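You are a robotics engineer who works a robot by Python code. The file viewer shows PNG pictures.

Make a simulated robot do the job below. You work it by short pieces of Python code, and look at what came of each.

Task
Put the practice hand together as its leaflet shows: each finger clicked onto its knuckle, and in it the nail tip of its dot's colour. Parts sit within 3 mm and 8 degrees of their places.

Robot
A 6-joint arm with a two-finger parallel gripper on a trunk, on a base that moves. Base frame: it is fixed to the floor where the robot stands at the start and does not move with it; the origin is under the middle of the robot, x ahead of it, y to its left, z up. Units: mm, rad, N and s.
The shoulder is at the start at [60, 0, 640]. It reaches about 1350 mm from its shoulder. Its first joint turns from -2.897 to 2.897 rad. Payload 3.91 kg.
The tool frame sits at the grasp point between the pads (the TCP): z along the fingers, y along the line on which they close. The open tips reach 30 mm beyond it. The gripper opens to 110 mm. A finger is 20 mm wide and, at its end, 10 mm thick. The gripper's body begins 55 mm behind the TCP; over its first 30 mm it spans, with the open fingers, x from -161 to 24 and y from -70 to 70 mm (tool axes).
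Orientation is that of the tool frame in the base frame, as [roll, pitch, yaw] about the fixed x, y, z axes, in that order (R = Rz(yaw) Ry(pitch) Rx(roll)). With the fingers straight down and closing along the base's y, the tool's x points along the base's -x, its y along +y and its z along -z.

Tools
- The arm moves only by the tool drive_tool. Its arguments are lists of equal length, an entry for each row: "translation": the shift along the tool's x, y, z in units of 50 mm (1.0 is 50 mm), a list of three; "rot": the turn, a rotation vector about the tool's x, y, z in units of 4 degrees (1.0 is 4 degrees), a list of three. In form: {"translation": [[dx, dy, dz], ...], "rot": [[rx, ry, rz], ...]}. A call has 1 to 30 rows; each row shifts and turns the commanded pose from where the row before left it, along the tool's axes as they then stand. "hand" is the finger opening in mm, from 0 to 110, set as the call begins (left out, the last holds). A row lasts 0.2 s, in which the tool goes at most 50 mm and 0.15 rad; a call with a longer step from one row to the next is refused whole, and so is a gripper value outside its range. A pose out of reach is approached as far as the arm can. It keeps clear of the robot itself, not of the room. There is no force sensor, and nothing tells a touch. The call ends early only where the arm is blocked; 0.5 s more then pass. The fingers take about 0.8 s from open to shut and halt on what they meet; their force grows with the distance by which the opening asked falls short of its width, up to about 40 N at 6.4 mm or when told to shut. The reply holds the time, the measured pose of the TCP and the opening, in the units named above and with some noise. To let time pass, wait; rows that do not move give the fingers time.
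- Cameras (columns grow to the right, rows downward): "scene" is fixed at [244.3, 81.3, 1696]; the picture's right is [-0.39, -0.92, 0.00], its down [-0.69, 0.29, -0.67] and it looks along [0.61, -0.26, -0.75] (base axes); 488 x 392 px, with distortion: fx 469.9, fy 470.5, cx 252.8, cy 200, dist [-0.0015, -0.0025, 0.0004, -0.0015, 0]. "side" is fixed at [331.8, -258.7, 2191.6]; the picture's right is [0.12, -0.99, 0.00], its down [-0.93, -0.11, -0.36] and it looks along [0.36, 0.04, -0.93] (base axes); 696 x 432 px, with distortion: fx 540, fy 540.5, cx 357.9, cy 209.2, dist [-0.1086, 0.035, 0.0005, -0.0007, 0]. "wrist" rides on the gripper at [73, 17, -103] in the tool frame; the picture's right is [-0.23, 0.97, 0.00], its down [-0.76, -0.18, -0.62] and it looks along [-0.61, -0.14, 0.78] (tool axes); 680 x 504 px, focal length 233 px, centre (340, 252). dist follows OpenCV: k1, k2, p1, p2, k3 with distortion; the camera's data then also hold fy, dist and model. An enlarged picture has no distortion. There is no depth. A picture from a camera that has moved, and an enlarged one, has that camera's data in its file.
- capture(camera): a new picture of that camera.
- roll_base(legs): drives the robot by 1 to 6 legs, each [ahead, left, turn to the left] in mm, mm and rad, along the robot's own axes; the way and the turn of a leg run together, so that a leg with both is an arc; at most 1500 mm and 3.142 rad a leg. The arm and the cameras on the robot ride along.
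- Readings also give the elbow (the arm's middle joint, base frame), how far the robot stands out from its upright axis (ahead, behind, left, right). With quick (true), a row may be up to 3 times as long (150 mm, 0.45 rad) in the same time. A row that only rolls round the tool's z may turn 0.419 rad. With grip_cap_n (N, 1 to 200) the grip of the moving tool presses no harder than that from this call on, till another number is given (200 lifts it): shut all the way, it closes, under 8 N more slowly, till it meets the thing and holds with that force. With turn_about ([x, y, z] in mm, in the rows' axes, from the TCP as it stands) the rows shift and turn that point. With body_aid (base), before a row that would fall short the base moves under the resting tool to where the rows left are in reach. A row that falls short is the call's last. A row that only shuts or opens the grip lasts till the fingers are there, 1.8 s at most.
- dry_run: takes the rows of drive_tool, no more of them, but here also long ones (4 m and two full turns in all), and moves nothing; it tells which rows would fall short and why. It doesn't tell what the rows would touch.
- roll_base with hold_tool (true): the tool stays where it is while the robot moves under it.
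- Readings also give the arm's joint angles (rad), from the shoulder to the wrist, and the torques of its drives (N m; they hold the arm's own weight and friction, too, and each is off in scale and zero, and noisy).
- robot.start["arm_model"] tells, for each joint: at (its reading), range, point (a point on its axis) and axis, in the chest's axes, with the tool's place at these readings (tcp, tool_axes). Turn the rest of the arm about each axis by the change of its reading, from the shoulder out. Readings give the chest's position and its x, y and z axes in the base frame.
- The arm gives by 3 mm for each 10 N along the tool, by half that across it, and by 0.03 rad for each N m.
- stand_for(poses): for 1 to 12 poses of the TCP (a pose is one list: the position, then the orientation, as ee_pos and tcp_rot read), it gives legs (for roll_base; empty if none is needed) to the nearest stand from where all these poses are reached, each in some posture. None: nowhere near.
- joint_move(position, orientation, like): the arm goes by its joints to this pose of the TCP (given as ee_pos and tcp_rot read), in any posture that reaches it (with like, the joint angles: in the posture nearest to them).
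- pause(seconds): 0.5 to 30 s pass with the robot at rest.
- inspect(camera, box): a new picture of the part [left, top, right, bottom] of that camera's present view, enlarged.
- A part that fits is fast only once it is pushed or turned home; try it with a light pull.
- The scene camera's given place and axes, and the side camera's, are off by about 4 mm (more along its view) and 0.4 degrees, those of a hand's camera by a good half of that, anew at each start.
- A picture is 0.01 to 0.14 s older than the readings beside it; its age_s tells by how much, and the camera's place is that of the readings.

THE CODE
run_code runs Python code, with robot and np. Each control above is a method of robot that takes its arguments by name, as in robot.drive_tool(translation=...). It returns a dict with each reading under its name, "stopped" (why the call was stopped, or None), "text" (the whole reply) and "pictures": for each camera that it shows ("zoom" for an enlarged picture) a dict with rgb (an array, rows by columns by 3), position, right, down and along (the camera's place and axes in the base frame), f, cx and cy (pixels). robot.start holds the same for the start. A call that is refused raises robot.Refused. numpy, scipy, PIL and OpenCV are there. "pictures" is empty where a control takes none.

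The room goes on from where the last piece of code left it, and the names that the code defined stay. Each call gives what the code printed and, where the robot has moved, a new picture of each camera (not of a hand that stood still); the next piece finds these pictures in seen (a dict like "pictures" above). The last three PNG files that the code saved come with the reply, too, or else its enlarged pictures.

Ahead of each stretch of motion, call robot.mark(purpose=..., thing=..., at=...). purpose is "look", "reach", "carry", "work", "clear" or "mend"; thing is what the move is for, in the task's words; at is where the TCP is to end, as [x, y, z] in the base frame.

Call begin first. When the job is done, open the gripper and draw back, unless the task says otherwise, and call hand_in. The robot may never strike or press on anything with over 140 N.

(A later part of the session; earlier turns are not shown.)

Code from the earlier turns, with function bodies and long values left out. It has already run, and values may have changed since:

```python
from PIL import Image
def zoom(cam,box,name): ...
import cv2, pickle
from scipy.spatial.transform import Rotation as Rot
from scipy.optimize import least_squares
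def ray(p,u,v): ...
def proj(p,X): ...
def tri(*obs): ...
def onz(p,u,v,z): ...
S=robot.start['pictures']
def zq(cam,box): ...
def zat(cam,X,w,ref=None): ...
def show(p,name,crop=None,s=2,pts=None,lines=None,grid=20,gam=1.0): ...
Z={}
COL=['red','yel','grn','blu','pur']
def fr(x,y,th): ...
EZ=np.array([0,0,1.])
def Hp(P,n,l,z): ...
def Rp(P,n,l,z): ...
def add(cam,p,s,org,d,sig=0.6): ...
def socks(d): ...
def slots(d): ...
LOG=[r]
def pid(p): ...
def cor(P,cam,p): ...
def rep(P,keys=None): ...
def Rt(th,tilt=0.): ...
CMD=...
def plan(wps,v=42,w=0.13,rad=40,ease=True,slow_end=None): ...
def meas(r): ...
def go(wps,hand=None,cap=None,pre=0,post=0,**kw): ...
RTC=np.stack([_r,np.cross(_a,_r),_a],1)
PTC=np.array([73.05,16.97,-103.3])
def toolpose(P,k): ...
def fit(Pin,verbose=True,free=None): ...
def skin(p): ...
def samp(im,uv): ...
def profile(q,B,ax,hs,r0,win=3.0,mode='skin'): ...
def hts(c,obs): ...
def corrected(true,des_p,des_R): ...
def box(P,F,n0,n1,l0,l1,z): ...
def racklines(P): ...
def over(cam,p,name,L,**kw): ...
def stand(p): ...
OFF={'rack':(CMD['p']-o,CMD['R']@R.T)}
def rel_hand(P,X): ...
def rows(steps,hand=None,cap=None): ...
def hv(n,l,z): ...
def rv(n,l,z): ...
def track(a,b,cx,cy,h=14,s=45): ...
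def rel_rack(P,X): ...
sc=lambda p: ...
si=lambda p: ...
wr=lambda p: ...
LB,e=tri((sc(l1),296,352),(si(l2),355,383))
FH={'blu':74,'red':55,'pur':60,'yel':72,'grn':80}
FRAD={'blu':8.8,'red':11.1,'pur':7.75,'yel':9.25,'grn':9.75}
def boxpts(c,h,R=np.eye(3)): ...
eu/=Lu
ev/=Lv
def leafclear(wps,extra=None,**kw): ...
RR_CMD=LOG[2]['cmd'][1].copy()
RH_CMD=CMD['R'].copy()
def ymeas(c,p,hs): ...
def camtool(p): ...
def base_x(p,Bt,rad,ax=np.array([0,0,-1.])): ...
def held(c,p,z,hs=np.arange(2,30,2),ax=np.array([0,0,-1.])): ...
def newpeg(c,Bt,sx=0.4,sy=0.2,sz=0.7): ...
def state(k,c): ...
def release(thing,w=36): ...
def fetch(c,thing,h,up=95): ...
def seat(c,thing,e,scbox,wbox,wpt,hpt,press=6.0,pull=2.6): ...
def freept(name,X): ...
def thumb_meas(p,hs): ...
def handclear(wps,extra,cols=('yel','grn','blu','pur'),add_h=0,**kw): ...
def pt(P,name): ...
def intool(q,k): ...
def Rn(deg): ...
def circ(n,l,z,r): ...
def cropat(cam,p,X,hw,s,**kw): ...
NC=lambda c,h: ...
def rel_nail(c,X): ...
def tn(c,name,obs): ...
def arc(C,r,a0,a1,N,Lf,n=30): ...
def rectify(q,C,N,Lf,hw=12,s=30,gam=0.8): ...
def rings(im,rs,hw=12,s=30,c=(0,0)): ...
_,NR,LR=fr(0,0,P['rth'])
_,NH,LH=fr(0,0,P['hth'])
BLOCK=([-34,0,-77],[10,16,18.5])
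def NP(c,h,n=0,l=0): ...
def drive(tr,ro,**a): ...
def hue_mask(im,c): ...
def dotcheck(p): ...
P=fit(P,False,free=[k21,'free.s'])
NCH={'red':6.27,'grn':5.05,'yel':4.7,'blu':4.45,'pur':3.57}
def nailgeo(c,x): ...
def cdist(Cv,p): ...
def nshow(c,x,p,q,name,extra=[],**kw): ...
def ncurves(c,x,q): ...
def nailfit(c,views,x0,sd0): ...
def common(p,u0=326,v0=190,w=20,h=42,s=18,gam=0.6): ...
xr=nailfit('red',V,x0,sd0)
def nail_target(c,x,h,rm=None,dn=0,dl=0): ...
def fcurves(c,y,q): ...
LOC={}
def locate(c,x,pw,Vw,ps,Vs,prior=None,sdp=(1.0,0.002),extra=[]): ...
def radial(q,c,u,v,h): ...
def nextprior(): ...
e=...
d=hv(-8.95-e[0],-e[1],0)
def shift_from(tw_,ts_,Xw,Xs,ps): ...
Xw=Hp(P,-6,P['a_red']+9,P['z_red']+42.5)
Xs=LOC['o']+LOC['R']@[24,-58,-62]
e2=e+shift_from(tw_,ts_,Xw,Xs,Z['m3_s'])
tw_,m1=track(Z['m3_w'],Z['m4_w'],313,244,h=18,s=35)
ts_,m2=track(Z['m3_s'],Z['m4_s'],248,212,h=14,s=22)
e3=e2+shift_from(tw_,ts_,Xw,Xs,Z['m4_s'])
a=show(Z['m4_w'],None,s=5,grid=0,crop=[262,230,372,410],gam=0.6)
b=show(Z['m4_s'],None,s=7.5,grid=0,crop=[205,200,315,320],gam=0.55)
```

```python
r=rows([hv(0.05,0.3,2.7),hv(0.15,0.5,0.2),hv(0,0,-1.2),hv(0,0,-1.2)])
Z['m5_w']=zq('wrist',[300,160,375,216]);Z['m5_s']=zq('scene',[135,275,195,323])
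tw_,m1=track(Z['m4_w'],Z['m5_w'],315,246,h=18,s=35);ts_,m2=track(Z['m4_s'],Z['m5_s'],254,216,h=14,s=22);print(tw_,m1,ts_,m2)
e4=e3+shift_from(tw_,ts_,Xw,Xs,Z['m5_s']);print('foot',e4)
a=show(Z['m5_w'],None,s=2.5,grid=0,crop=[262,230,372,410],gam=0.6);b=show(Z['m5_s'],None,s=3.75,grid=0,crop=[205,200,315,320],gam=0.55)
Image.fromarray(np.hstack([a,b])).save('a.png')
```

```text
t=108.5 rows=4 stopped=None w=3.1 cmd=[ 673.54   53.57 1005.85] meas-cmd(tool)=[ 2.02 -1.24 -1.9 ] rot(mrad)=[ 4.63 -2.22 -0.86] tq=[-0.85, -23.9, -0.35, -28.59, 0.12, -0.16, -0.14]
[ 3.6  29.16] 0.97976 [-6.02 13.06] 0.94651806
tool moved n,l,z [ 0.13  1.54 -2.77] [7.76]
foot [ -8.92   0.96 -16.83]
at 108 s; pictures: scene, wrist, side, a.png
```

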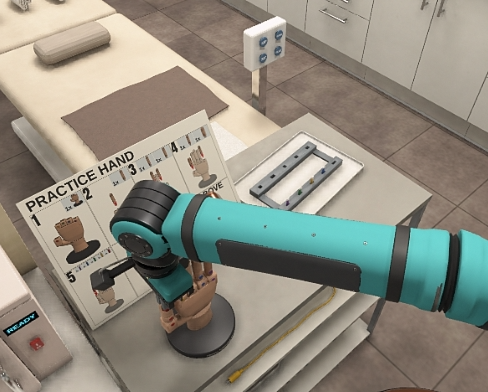

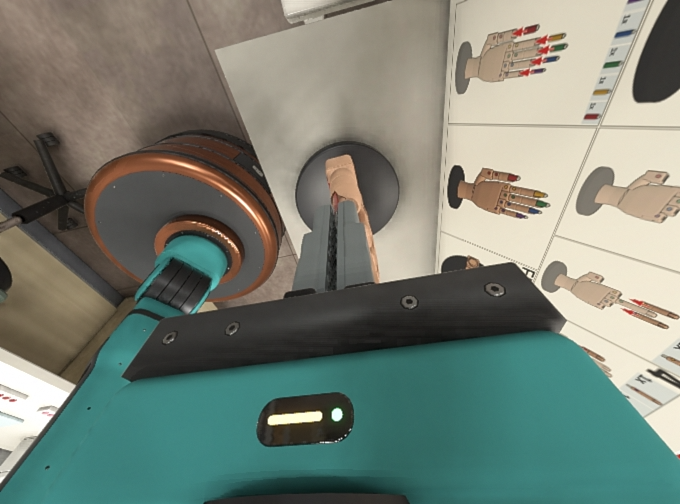

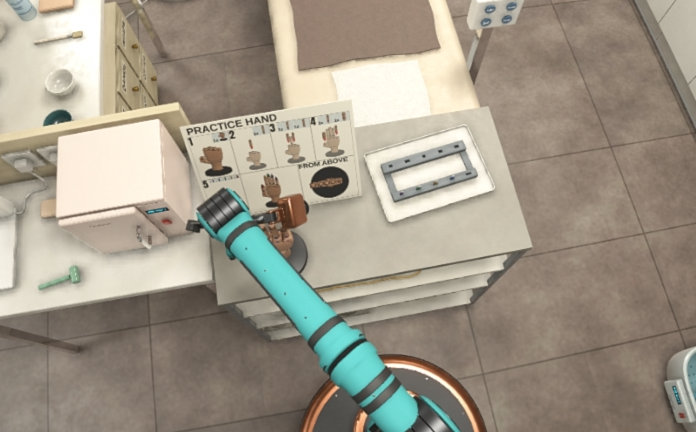

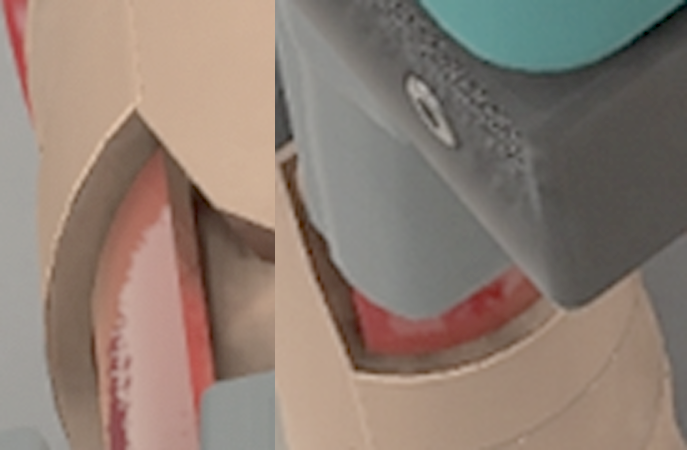

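```python
robot.mark(purpose='work',thing='red nail tip: push home in the thumb',at=list(nail_target('red',xr,-20)[0]))
r=rows([hv(0,-0.3,-2),hv(0,0,-2),hv(0,0,-1.8),hv(0,0,-1.2)])
Z['m6_w']=zq('wrist',[300,160,375,216]);Z['m6_s']=zq('scene',[135,275,195,323])
tw_,m1=track(Z['m5_w'],Z['m6_w'],318,275,h=18,s=35);ts_,m2=track(Z['m5_s'],Z['m6_s'],248,229,h=14,s=22);print(tw_,m1,ts_,m2)
e5=e4+shift_from(tw_,ts_,Xw,Xs,Z['m6_s']);print('foot',e5,'by reading',r['ee_pos'][2]-58.5-P['z_red']-55)
show(Z['m6_w'],'a',s=1.5,grid=0,crop=[230,200,460,504],gam=0.6)
```

```text
t=109.5 rows=4 stopped=None w=3.1 cmd=[673.64  53.29 998.85] meas-cmd(tool)=[ 1.32 -1.67 -2.24] rot(mrad)=[ 4.63 -0.22 -0.73] tq=[-0.01, -23.7, -0.75, -28.03, 0.02, -0.06, -0.29]
[-0.17 27.29] 0.98977005 [ 5.96 14.07] 0.9263583
tool moved n,l,z [ 0.29 -0.4  -6.44] [12.49]
foot [ -8.62   0.56 -23.27] by reading -22.419598869163224
at 109 s; pictures: scene, wrist, side, a.png
```

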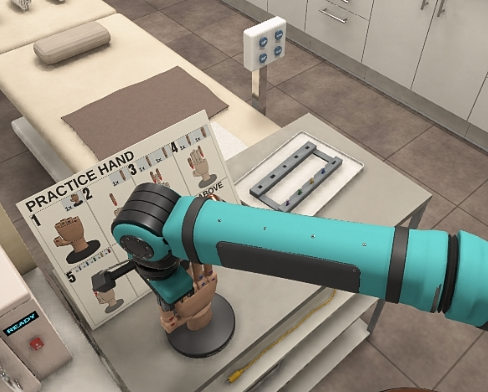

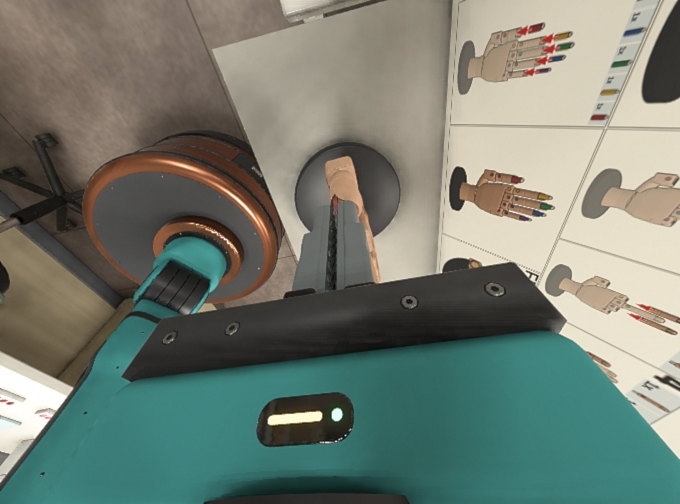

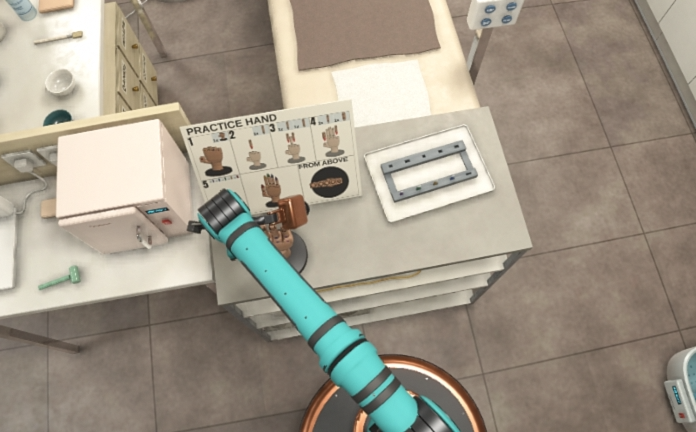

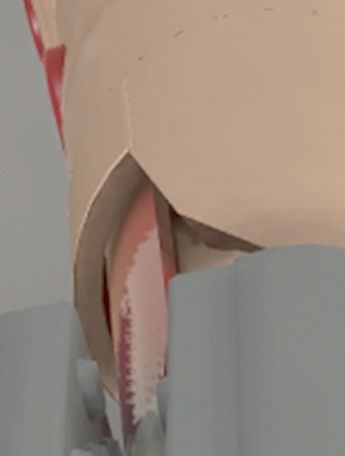

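```python
r=rows([hv(-0.1,-0.15,-1.8),hv(0,0,-1.5),hv(0,0,-1.2)])
Z['m7_w']=zq('wrist',[300,160,375,216]);Z['m7_s']=zq('scene',[135,275,195,323])
tw_,m1=track(Z['m6_w'],Z['m7_w'],318,302,h=18,s=35);ts_,m2=track(Z['m6_s'],Z['m7_s'],254,243,h=14,s=22);print(tw_,m1,ts_,m2)
e6=e5+shift_from(tw_,ts_,Xw,Xs,Z['m7_s']);print('foot',e6,'by reading',r['ee_pos'][2]-58.5-P['z_red']-55)
show(Z['m7_w'],'a',s=1.5,grid=0,crop=[230,200,460,504],gam=0.6)
```

```text
t=110.1 rows=3 stopped=None w=3.4 cmd=[673.59  53.11 994.35] meas-cmd(tool)=[ 1.67 -1.68 -6.25] rot(mrad)=[ 2.64 -2.15 -1.86] tq=[1.07, -17.81, 0.09, -20.78, 0.03, 0.15, -0.14]
[2.29 3.35] 0.9882343 [2.19 4.74] 0.90415317
tool moved n,l,z [-0.2  -0.17 -1.52] [1.98]
foot [ -8.83   0.38 -24.79] by reading -22.919598869163224
at 110 s; pictures: scene, wrist, side, a.png
```

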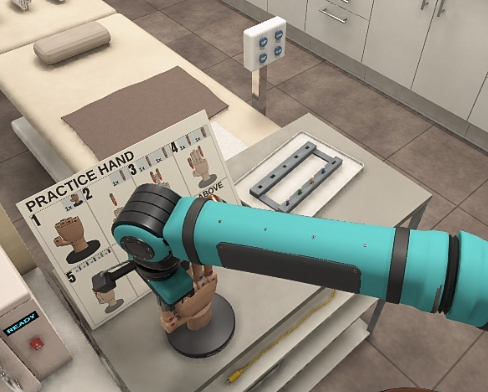

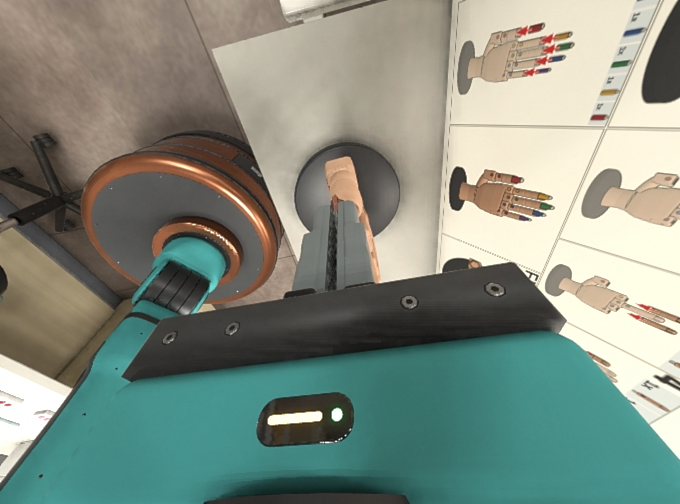

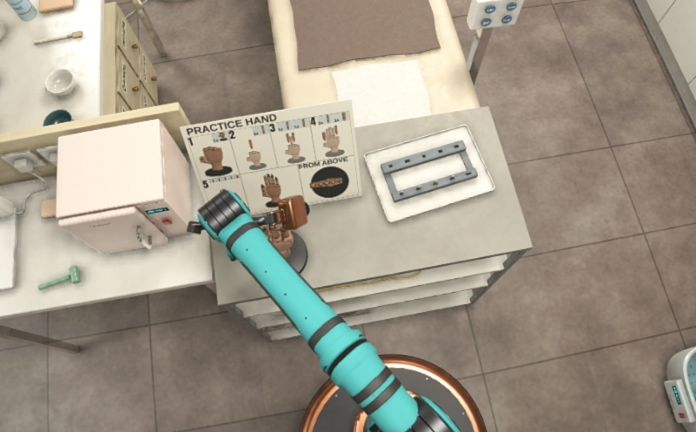

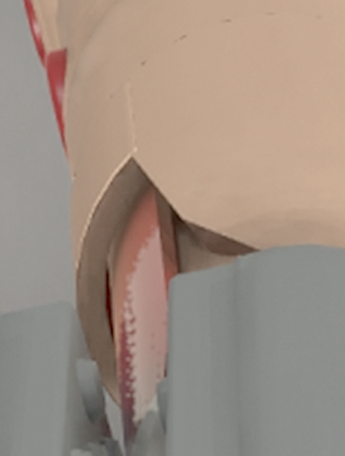

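```python
r=rows([hv(0,0,2.2),hv(0,0,2.2),hv(0,0,1.8)])
Z['m8_w']=zq('wrist',[300,160,375,216]);Z['m8_s']=zq('scene',[135,275,195,323])
tw_,m1=track(Z['m7_w'],Z['m8_w'],320,305,h=18,s=35);ts_,m2=track(Z['m7_s'],Z['m8_s'],256,248,h=14,s=22);print(tw_,m1,ts_,m2)
e7=e6+shift_from(tw_,ts_,Xw,Xs,Z['m8_s']);print('foot',e7,'by reading',r['ee_pos'][2]-58.5-P['z_red']-55)
Image.fromarray(np.hstack([common(Z[k],u0=326,v0=190,w=20,h=26,s=16) for k in('m6_w','m7_w','m8_w')])).save('a.png')
```

```text
t=111.1 rows=3 stopped=None w=3.4 cmd=[ 673.59   53.11 1000.55] meas-cmd(tool)=[ 0.83 -1.26 -2.22] rot(mrad)=[ 2.65 -0.16 -1.73] tq=[-0.06, -24.48, 0.76, -27.87, 0.13, 0.15, -0.29]
[ 4.74 -8.16] 0.99115306 [ 0.8  -2.89] 0.92084837
tool moved n,l,z [-0.45 -0.04  1.52] [0.74]
foot [ -9.28   0.34 -23.27] by reading -20.71959886916318
at 111 s; pictures: scene, wrist, side, a.png
```

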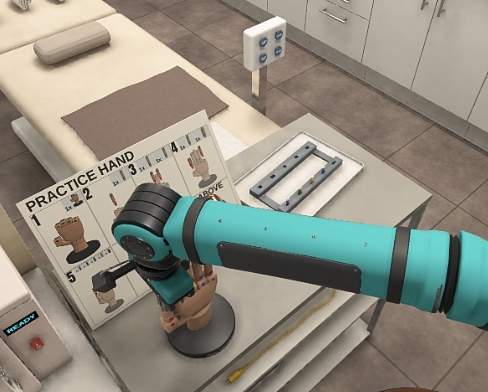

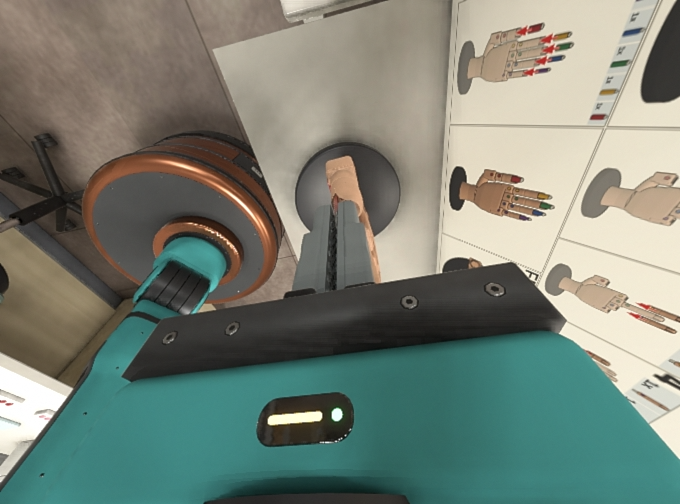

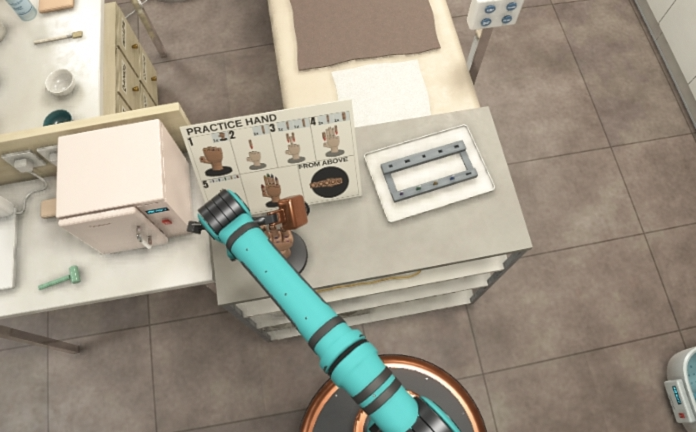

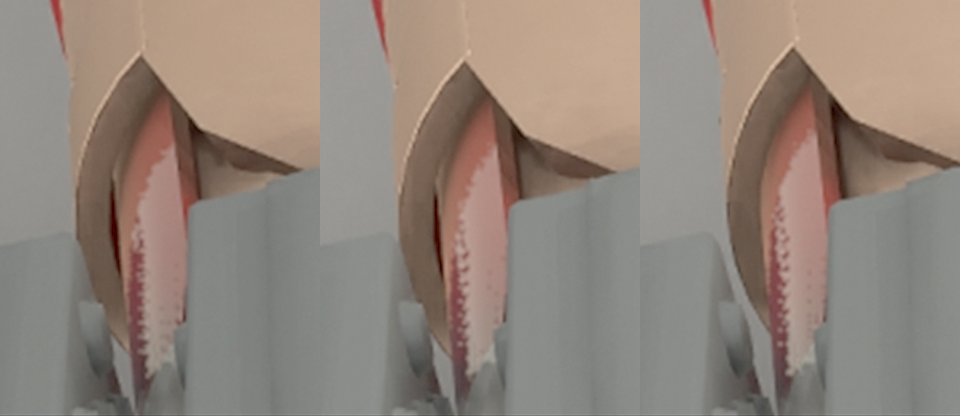

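```python
lf2=zq('wrist',[440,150,560,239]);q=wr(lf2)
nl=np.cross(eu,ev);o_,d_=ray(q,400,252);C=o_+d_*((LB-o_)@nl)/(d_@nl)
s=14;g=(np.arange(60*s)+.5)/s-30;gv=(np.arange(76*s)+.5)/s-44
X=C-g[None,:,None]*ev-gv[:,None,None]*eu;uv=proj(q,X.reshape(-1,3)).reshape(len(gv),len(g),2).astype(np.float32)
im=cv2.remap(lf2['rgb'],uv[...,0]-.5,uv[...,1]-.5,cv2.INTER_CUBIC);Image.fromarray(im).save('a.png')
for c in COL:
    n,lab,st,ce=cv2.connectedComponentsWithStats(hue_mask(im,c).astype(np.uint8))
    print(c,[(ce[i].round(1).tolist(),st[i,:4].tolist()) for i in range(1,n) if st[i,4]>150])
```

```text
red [([174.6, 596.4], [134, 536, 82, 121]), ([166.1, 835.9], [146, 816, 40, 40]), ([163.8, 947.2], [144, 927, 40, 40])]
yel [([344.9, 211.6], [314, 153, 62, 119]), ([335.5, 540.9], [316, 523, 41, 37]), ([330.8, 656.0], [311, 638, 41, 37])]
grn [([474.2, 149.7], [438, 91, 71, 119]), ([465.7, 523.9], [447, 505, 39, 38]), ([461.6, 637.5], [443, 618, 39, 39])]
blu [([605.5, 208.8], [576, 151, 59, 118]), ([598.3, 554.6], [580, 536, 38, 37]), ([592.8, 670.0], [574, 651, 38, 38])]
pur [([737.8, 352.5], [713, 295, 50, 117]), ([730.6, 613.6], [711, 595, 40, 38]), ([725.6, 727.9], [706, 711, 38, 36])]
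at 111 s; pictures: a.png
```

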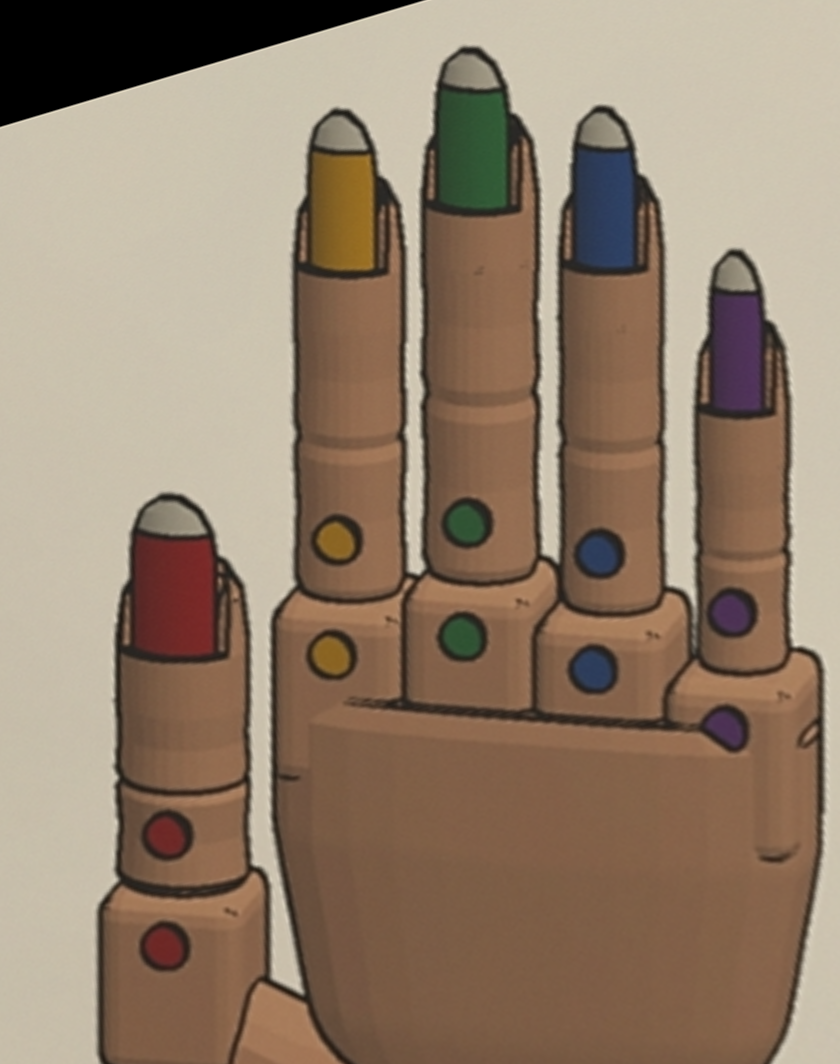

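```python
r=rows([hv(0.2,0,-3),hv(0,0,-2.5),hv(0,0,-2),hv(0,0,-1.3)])
Z['m9_w']=zq('wrist',[300,160,375,216]);Z['m9_s']=zq('scene',[135,275,195,323]);print('by reading',r['ee_pos'][2]-58.5-P['z_red']-55)
print('vs first press',track(Z['m7_w'],Z['m9_w'],320,305,h=18,s=35))
r=rows([hv(0,0,3),hv(0,0,3),hv(0,0,2)])
Z['m10_w']=zq('wrist',[300,160,375,216]);Z['m10_s']=zq('scene',[135,275,195,323]);print('by reading',r['ee_pos'][2]-58.5-P['z_red']-55)
print('pressed->pulled',track(Z['m9_w'],Z['m10_w'],320,308,h=18,s=35))
Image.fromarray(np.hstack([common(Z[k],u0=326,v0=190,w=20,h=26,s=16) for k in('m7_w','m9_w','m10_w')])).save('a.png')
```

```text
t=112.0 rows=4 stopped=None w=3.4 cmd=[673.78  53.18 991.75] meas-cmd(tool)=[ 1.03 -1.83 -8.88] rot(mrad)=[ 0.67  3.9  -2.46] tq=[1.1, -13.55, 0.32, -15.53, -0.15, 0.46, -0.28]
by reading -22.919598869163224
vs first press (array([-0.63, -1.51]), np.float32(0.98382634))
t=113.4 rows=3 stopped=None w=3.4 cmd=[673.78  53.18 999.75] meas-cmd(tool)=[ 2.11 -0.95 -1.68] rot(mrad)=[ 3.66 -2.09 -2.86] tq=[0.28, -23.57, 0.14, -27.69, -0.09, 0.06, -0.2]
by reading -22.019598869163246
pressed->pulled (array([ 2.42, -7.01]), np.float32(0.98927337))
at 113 s; pictures: scene, wrist, side, a.png
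```

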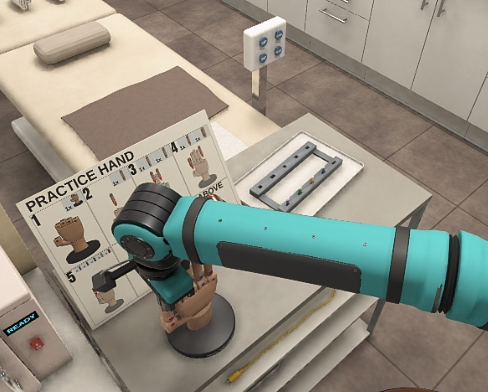

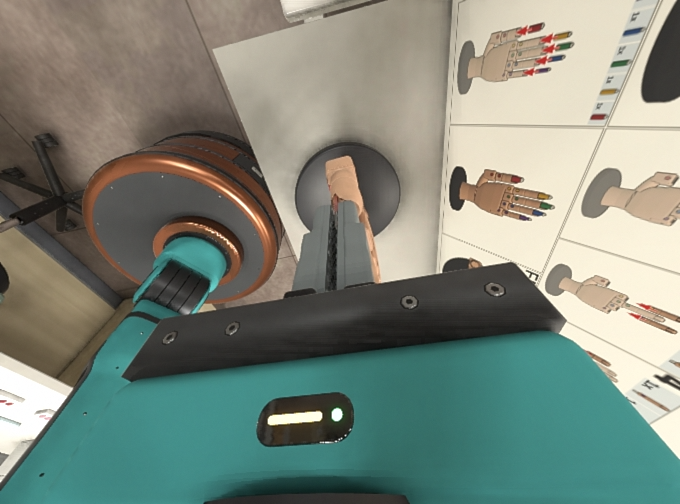

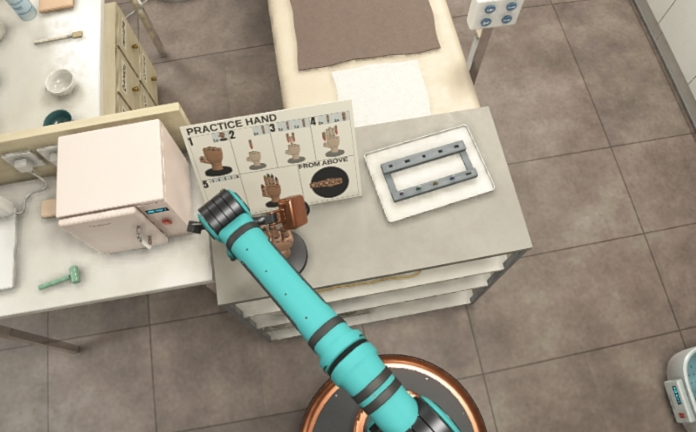

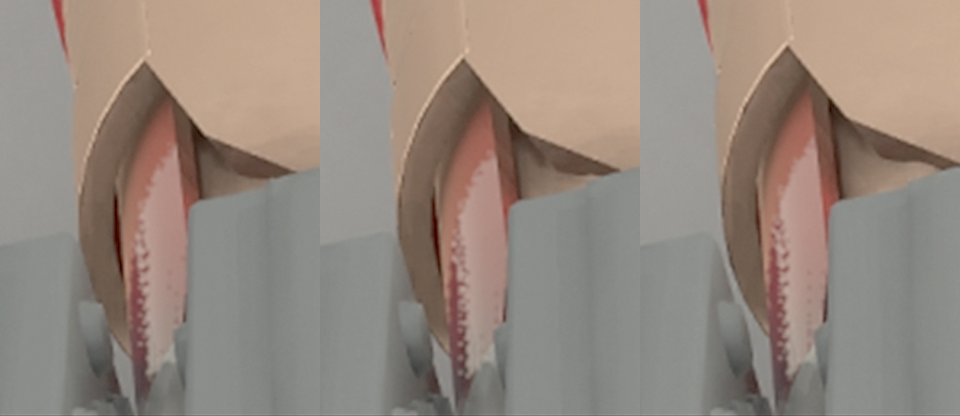

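```python
r=rows([hv(0,0,-1.6)])
release('red nail tip',w=14)
Z['m11_w']=zq('wrist',[300,160,375,216])
FH2={c:FH[c] for c in COL}
def handclear(wps,extra,**kw):
    tr,ro,_,_=plan(wps,**kw);p,R=CMD['p']-OFF['hand'],CMD['R'].copy();best=(1e9,)
    F=[Hp(P,FRAD[c]*np.cos(a),P.get('a_'+c,0)+FRAD[c]*np.sin(a),P['z_'+c]+h) for c in COL for a in np.linspace(0,6.28,12) for h in np.linspace(0,FH[c],9)]
    F+=[Hp(P,-(FRAD[c]-2)*np.cos(a),P.get('a_'+c,0)+(FRAD[c]-2)*np.sin(a),P['z_'+c]+FH[c]+h) for c in DONE for a in np.linspace(-.9,.9,5) for h in(4,10,17)]
    F=np.array(F);BX=[([0,0,-70],[24,70,15]),([-130,15,-105],[32,45,36]),(PTC-13*RTC[:,2],[18,18,18]),BLOCK]+extra;out=[]
    for i,(t,w) in enumerate(zip(tr,ro)):
        m=1e9
        for f in range(4):
            p=p+R@np.array(t)*12.5;R=R@Rot.from_rotvec(np.array(w)*np.radians(1)).as_matrix();X=(F-p)@R
            m=min([m]+[np.linalg.norm(np.maximum(np.abs(X-cc)-hh,0),axis=1).min() for cc,hh in BX])
        out.append(round(float(m),1))
    return out
DONE=['red']
def to_nail(c,thing,first):
    tg=NP(c,25+6+30)+OFF['nail']
    wp=first+[(NP(c,140,l=40,n=-10),RR_CMD),(tg+[0,0,22],RR_CMD),(tg,RR_CMD)]
    kw=dict(rad=([25,60] if len(first)==2 else [30])+[55,14],v=45)
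    cl=leafclear(wp,**kw);hc=handclear(wp,[([0,7,-10],[10,1,40]),([0,-7,-10],[10,1,40]),([0,12,-10],[10,5,40]),([0,-12,-10],[10,5,40])],**kw);print(cl,hc[:10]);assert cl[0]>20 and min(hc)>2.5
    robot.mark(purpose='reach',thing=thing,at=list(NP(c,40.3)))
    go(wp,**kw);nail_pics(c+'h')
def nail_pics(t):
    Z[t+'w']=zq('wrist',[300,172,385,235]);u,v=proj(sc(S['scene']),CMD['p']-[0,0,32]);Z[t+'s']=zq('scene',[int(u)-28,int(v)-22,int(u)+28,int(v)+23])
    a=show(Z[t+'w'],None,s=2,grid=0,crop=[220,60,440,440],gam=0.8);b=show(Z[t+'s'],None,s=2.5,grid=0,crop=[124,44,364,348],gam=0.8)
    Image.fromarray(np.hstack([a,b])).save('a.png')
OFF['nail']=np.array([1.7,-0.2,-1.2])
c0=CMD['p'].copy()
to_nail('pur','purple nail tip',[(c0+hv(0,3,118),RH_CMD),(Hp(P,0,-110,1112),RH_CMD)])
Z['hand_sc3']=zq('scene',[145,280,205,328]);show(Z['hand_sc3'],'b',s=1.3,grid=0,crop=[60,20,330,330])
```

```text
t=114.0 rows=1 stopped=None w=3.4 cmd=[673.78  53.18 998.15] meas-cmd(tool)=[ 1.27 -0.87 -2.49] rot(mrad)=[ 3.66 -2.09 -2.86] tq=[0.48, -23.63, 0.37, -28.16, -0.06, 0.18, -0.31]
t=114.5 rows=1 stopped=None w=14.1 cmd=[673.78  53.18 998.15] meas-cmd(tool)=[ 1.8  -0.92 -2.08] rot(mrad)=[ 6.63 -2.22 -0.86] tq=[0.24, -25.41, -0.05, -28.18, -0.06, 0.13, -0.3]
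(np.float64(78.1), 18) [4.0, 8.2, 11.6, 22.1, 37.5, 37.7, 47.2, 65.5, 84.3, 108.3]
t=119.5 rows=18 stopped=None w=14.1 cmd=[ 912.02 -305.94  880.64] meas-cmd(tool)=[ 3.24 -1.59 -0.58] rot(mrad)=[0.67 5.39 2.55] tq=[-0.24, -33.1, -0.06, -26.98, 0.0, -0.07, -0.19]
at 119 s; pictures: scene, wrist, side, a.png, b.png
```

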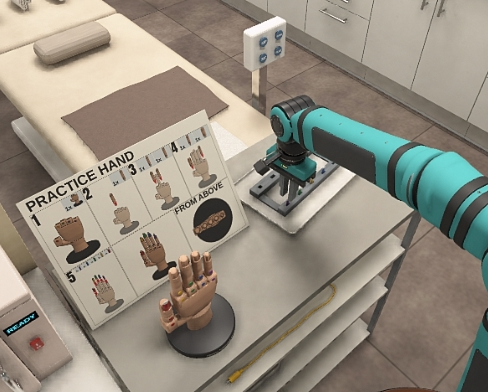

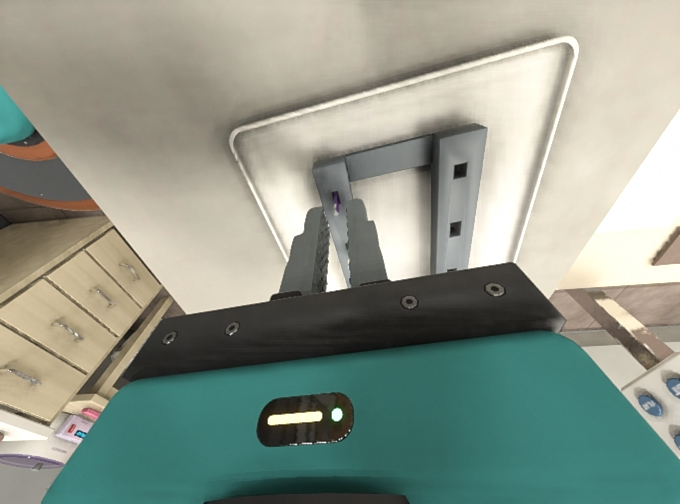

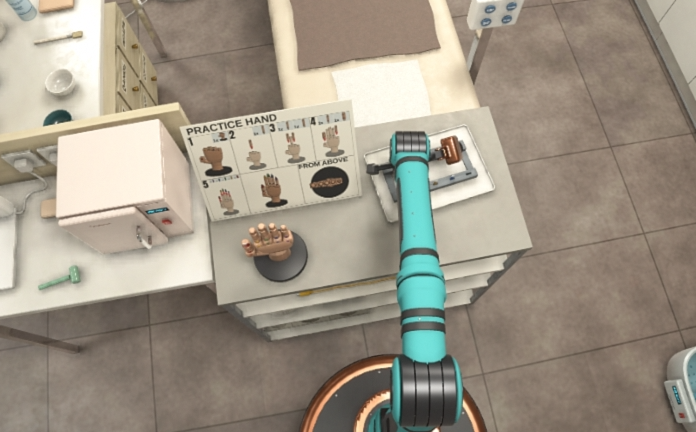

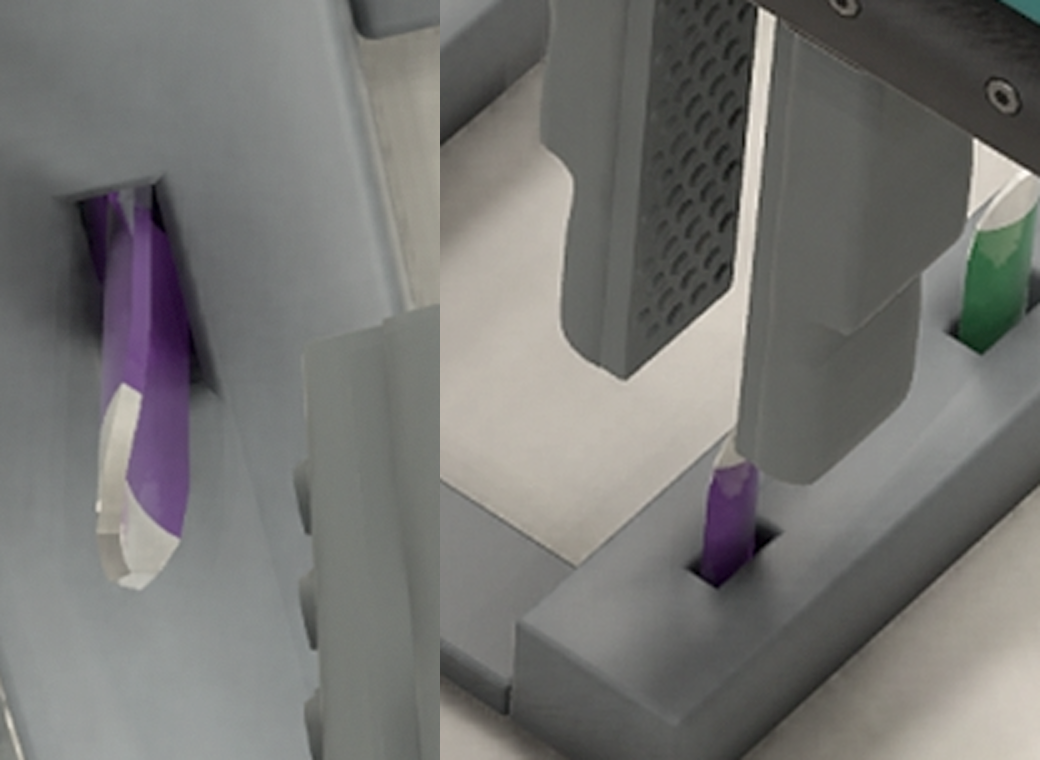

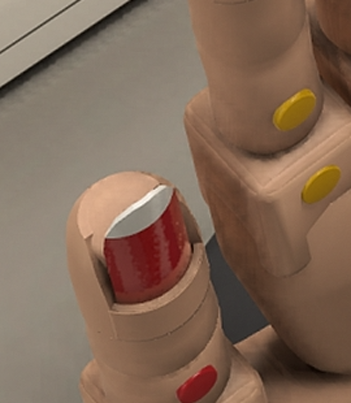

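```python
RK={}
def rack_locate(c,t,wp_,sp_,prior=None):
    pw,ps=Z[t+'w'],Z[t+'s'];k=stand(pw)
    if prior is None:
        o0,R0=toolpose(P,k);o0=(o0+np.array(LOG[-1]['ee_pos']))/2
    else: o0,R0=prior
    qw=camtool(pw);qs=sc(ps);w=LOG[-1]['width']/2+P['py'];sd=np.r_[[0.8]*3,[0.002]*3,0.7,0.7,0.25,0.25]
    def res(v):
        o=o0+v[:3];R=Rot.from_rotvec(v[3:6]).as_matrix()@R0;sh=v[6]*NR+v[7]*LR;ns=sh+v[8]*NR+v[9]*LR
        W={'Lin':NP(c,17.15,1.15,NCH[c])+ns,'Rin':NP(c,17.15,1.15,-NCH[c])+ns,'padB':o+R@[P['px'],w,30],'padBf':o+R@[-P['px'],w,30],'padF':o+R@[P['px'],-w,30]}
        for s_ in('BL','BR','FL','FR'): W[s_]=pt(P,f'slot.{c}.{s_}')+sh
        r=list(v/sd)
        for kk,(u,v_) in wp_.items(): r+=list((proj(qw,R.T@(W[kk]-o))-[220+u/2,60+v_/2])/(1.2 if 'in' in kk else 3))
        for kk,(u,v_) in sp_.items(): r+=list((proj(qs,W[kk])-[124+(u-440)/2.5,44+v_/2.5])/0.8)
        return r
    s=least_squares(res,np.zeros(10),x_scale=sd,loss='soft_l1',f_scale=2);v=s.x;o=o0+v[:3];R=Rot.from_rotvec(v[3:6]).as_matrix()@R0
    tip=o+R@[0,0,30];e=rel_nail(c,tip)-[v[6]+v[8],v[7]+v[9],0]
    print('pad tips rel nail n,l,h',e,'rack shift',v[6:8],'nail in slot',v[8:],'rot',Rot.from_matrix(Rt(P['rth']).T@R).as_rotvec()*1000,'cmd-true',CMD['p']-o,'max res',np.abs(s.fun[10:]).max().round(1))
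    RK.update(o=o,R=R,cmd=CMD['p'].copy(),e=e);return e
def nail_down(c,e,h=10.4):
    tp=CMD['p']+rv(-e[0],-e[1],h-e[2])
    go([(np.r_[tp[:2],CMD['p'][2]-6],None),(tp,None)],rad=4,v=8);nail_pics(c+'o')
e=rack_locate('pur','purh',{'Lin':(141,393),'Rin':(179,538),'BL':(163,174),'BR':(220,398)},{'padB':(626,381),'padBf':(732,290),'padF':(737,452),'BL':(686,568),'FL':(718,589),'FR':(782,534)})
nail_down('pur',e)
```

```text
pad tips rel nail n,l,h [ 1.57  0.71 30.19] rack shift [-0.12  0.14] nail in slot [-0.03  0.02] rot [-2.83  2.46  2.62] cmd-true [ 0.83 -1.5  -0.39] max res 1.7
t=121.1 rows=3 stopped=None w=14.1 cmd=[ 910.91 -307.26  860.84] meas-cmd(tool)=[ 2.23 -1.05  0.43] rot(mrad)=[0.67 5.39 2.55] tq=[0.78, -33.28, -0.3, -27.51, 0.05, 0.15, -0.17]
at 121 s; pictures: scene, wrist, side, a.png
```

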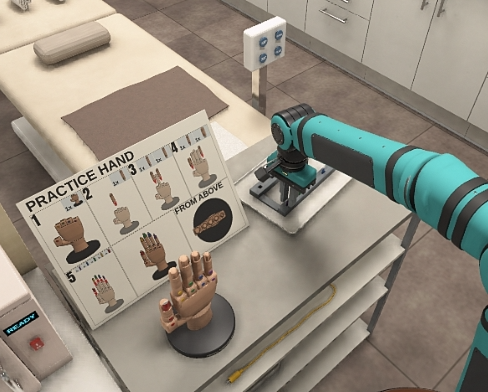

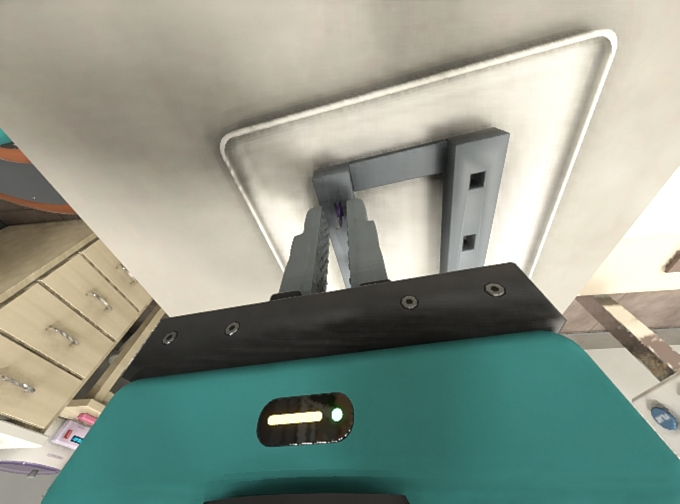

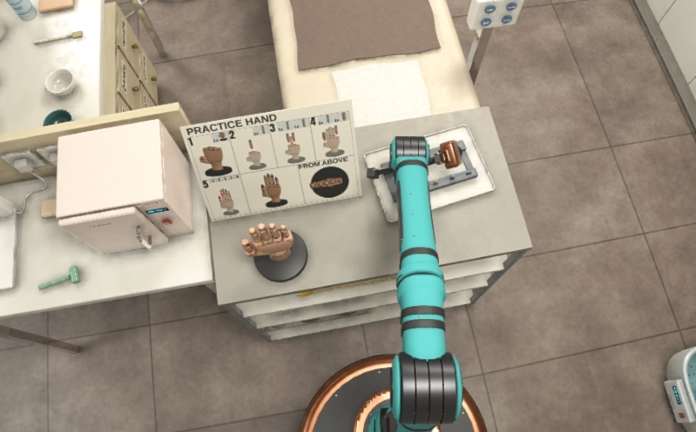

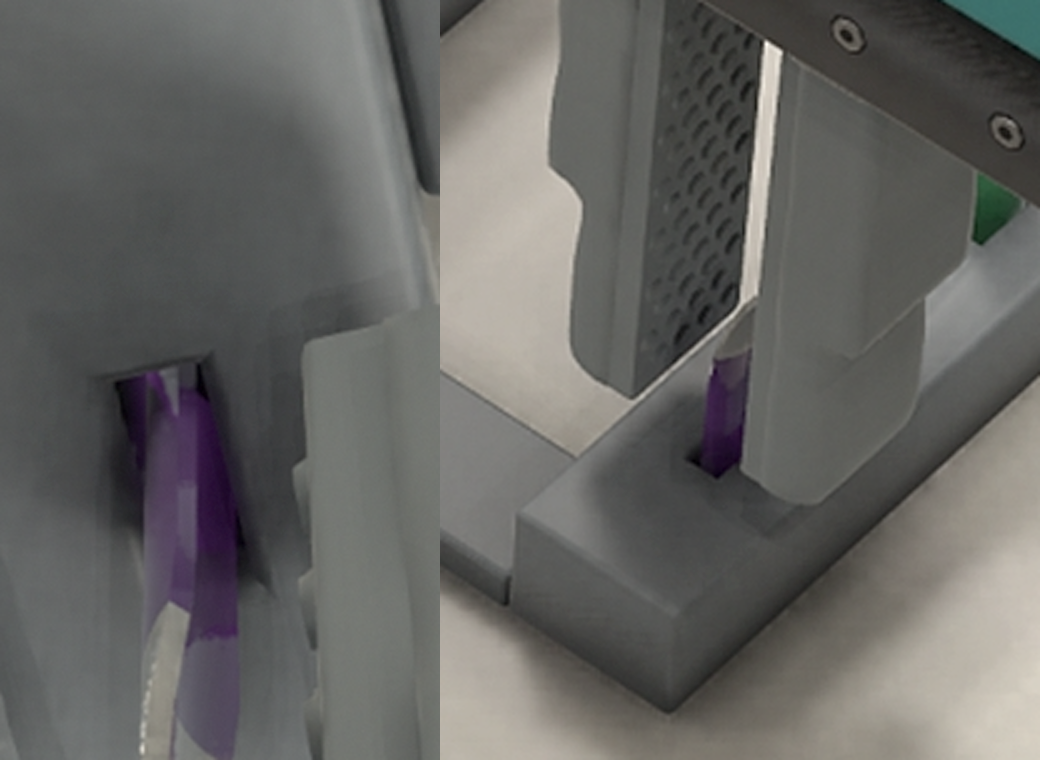

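```python
def rprior(): return RK['o']+CMD['p']-RK['cmd'],RK['R']
e=rack_locate('pur','puro',{'Lin':(190,614),'BL':(214,352)},{'padB':(633,400),'padBf':(739,311),'padF':(742,472),'BL':(686,459),'FL':(718,480)},prior=rprior())
def nail_close(c,e):
    assert np.abs(e[:2]).max()<1.5 and 9.3<e[2]<11.5
    if abs(e[0])>0.35: r=rows([rv(-e[0]*0.8,0,0),rv(0,0,0),rv(0,0,0),rv(0,0,0),rv(0,0,0)],hand=0,cap=20)
    else: r=go([],hand=0,cap=20,post=1)
    Z[c+'cw']=zq('wrist',[300,172,385,235])
    Image.fromarray(np.hstack([common(Z[c+t],u0=328,v0=194,w=20,h=30,s=14) for t in('ow','cw')])).save('a.png')
nail_close('pur',e)
```

```text
pad tips rel nail n,l,h [-0.68  0.39  9.88] rack shift [-0.04  0.19] nail in slot [-0.04 -0.07] rot [-2.56  2.72  2.62] cmd-true [ 1.52 -1.55  0.12] max res 2.4
t=122.7 rows=5 stopped=None w=2.0 cmd=[ 911.39 -307.03  860.84] meas-cmd(tool)=[ 1.69 -1.63  0.03] rot(mrad)=[-1.32  3.39  2.54] tq=[0.96, -32.46, -0.42, -26.39, -0.04, 0.55, -0.19]
at 123 s; pictures: scene, wrist, side, a.png
```

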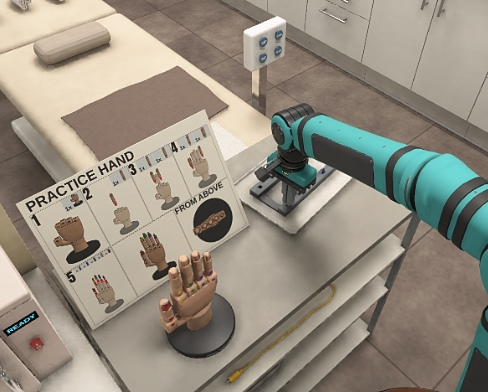

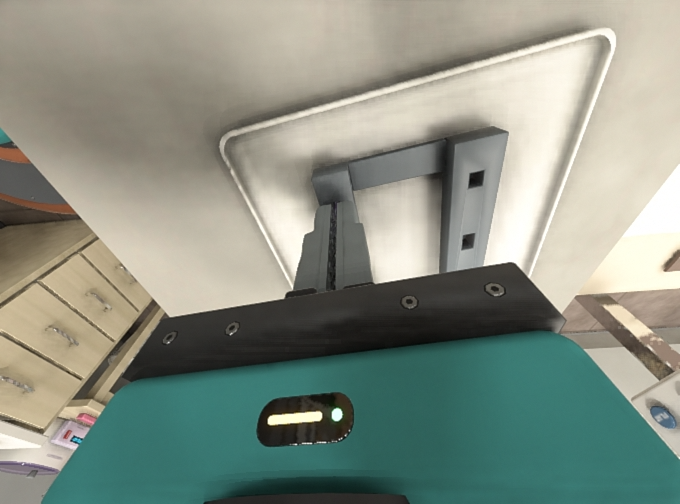

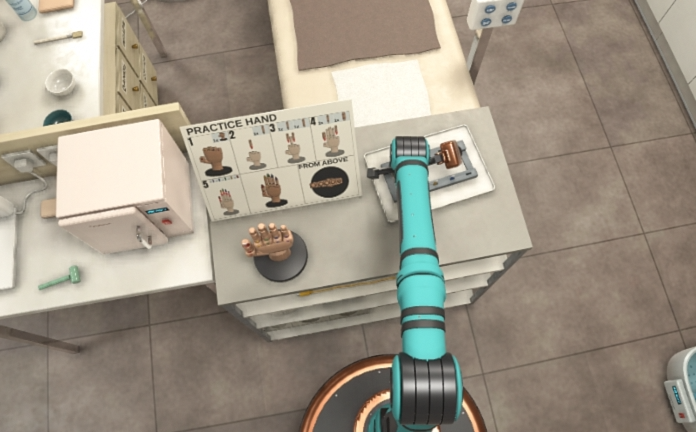

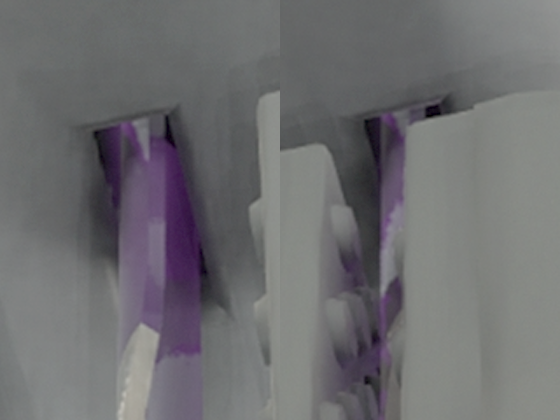

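```python
def nail_lift(c,thing):
    robot.mark(purpose='carry',thing=thing,at=list(Hp(P,-(FRAD[c]-3),P.get('a_'+c,0),P['z_'+c]+FH[c]+31.5)))
    r=rows([rv(0.1,0,2.5),rv(0.1,0,5),rv(0,0,7.5),rv(0,0,10)])
    Z[c+'lw']=zq('wrist',[305,178,370,226]);u,v=proj(sc(S['scene']),CMD['p']-[0,0,40]);Z[c+'ls']=zq('scene',[int(u)-25,int(v)-20,int(u)+25,int(v)+20])
    a=show(Z[c+'lw'],None,s=2.5,grid=0,crop=[260,130,420,410],gam=0.7);b=show(Z[c+'ls'],None,s=4,grid=0,crop=[174,110,314,285],gam=0.7)
    Image.fromarray(np.hstack([a,b])).save('a.png')
nail_lift('pur','purple nail tip')
```

```text
t=124.0 rows=4 stopped=None w=2.0 cmd=[ 911.57 -306.94  885.84] meas-cmd(tool)=[ 3.17 -1.67 -1.37] rot(mrad)=[0.68 3.39 2.54] tq=[-0.25, -31.34, 0.11, -27.39, 0.02, 0.09, -0.26]
at 124 s; pictures: scene, wrist, side, a.png
```

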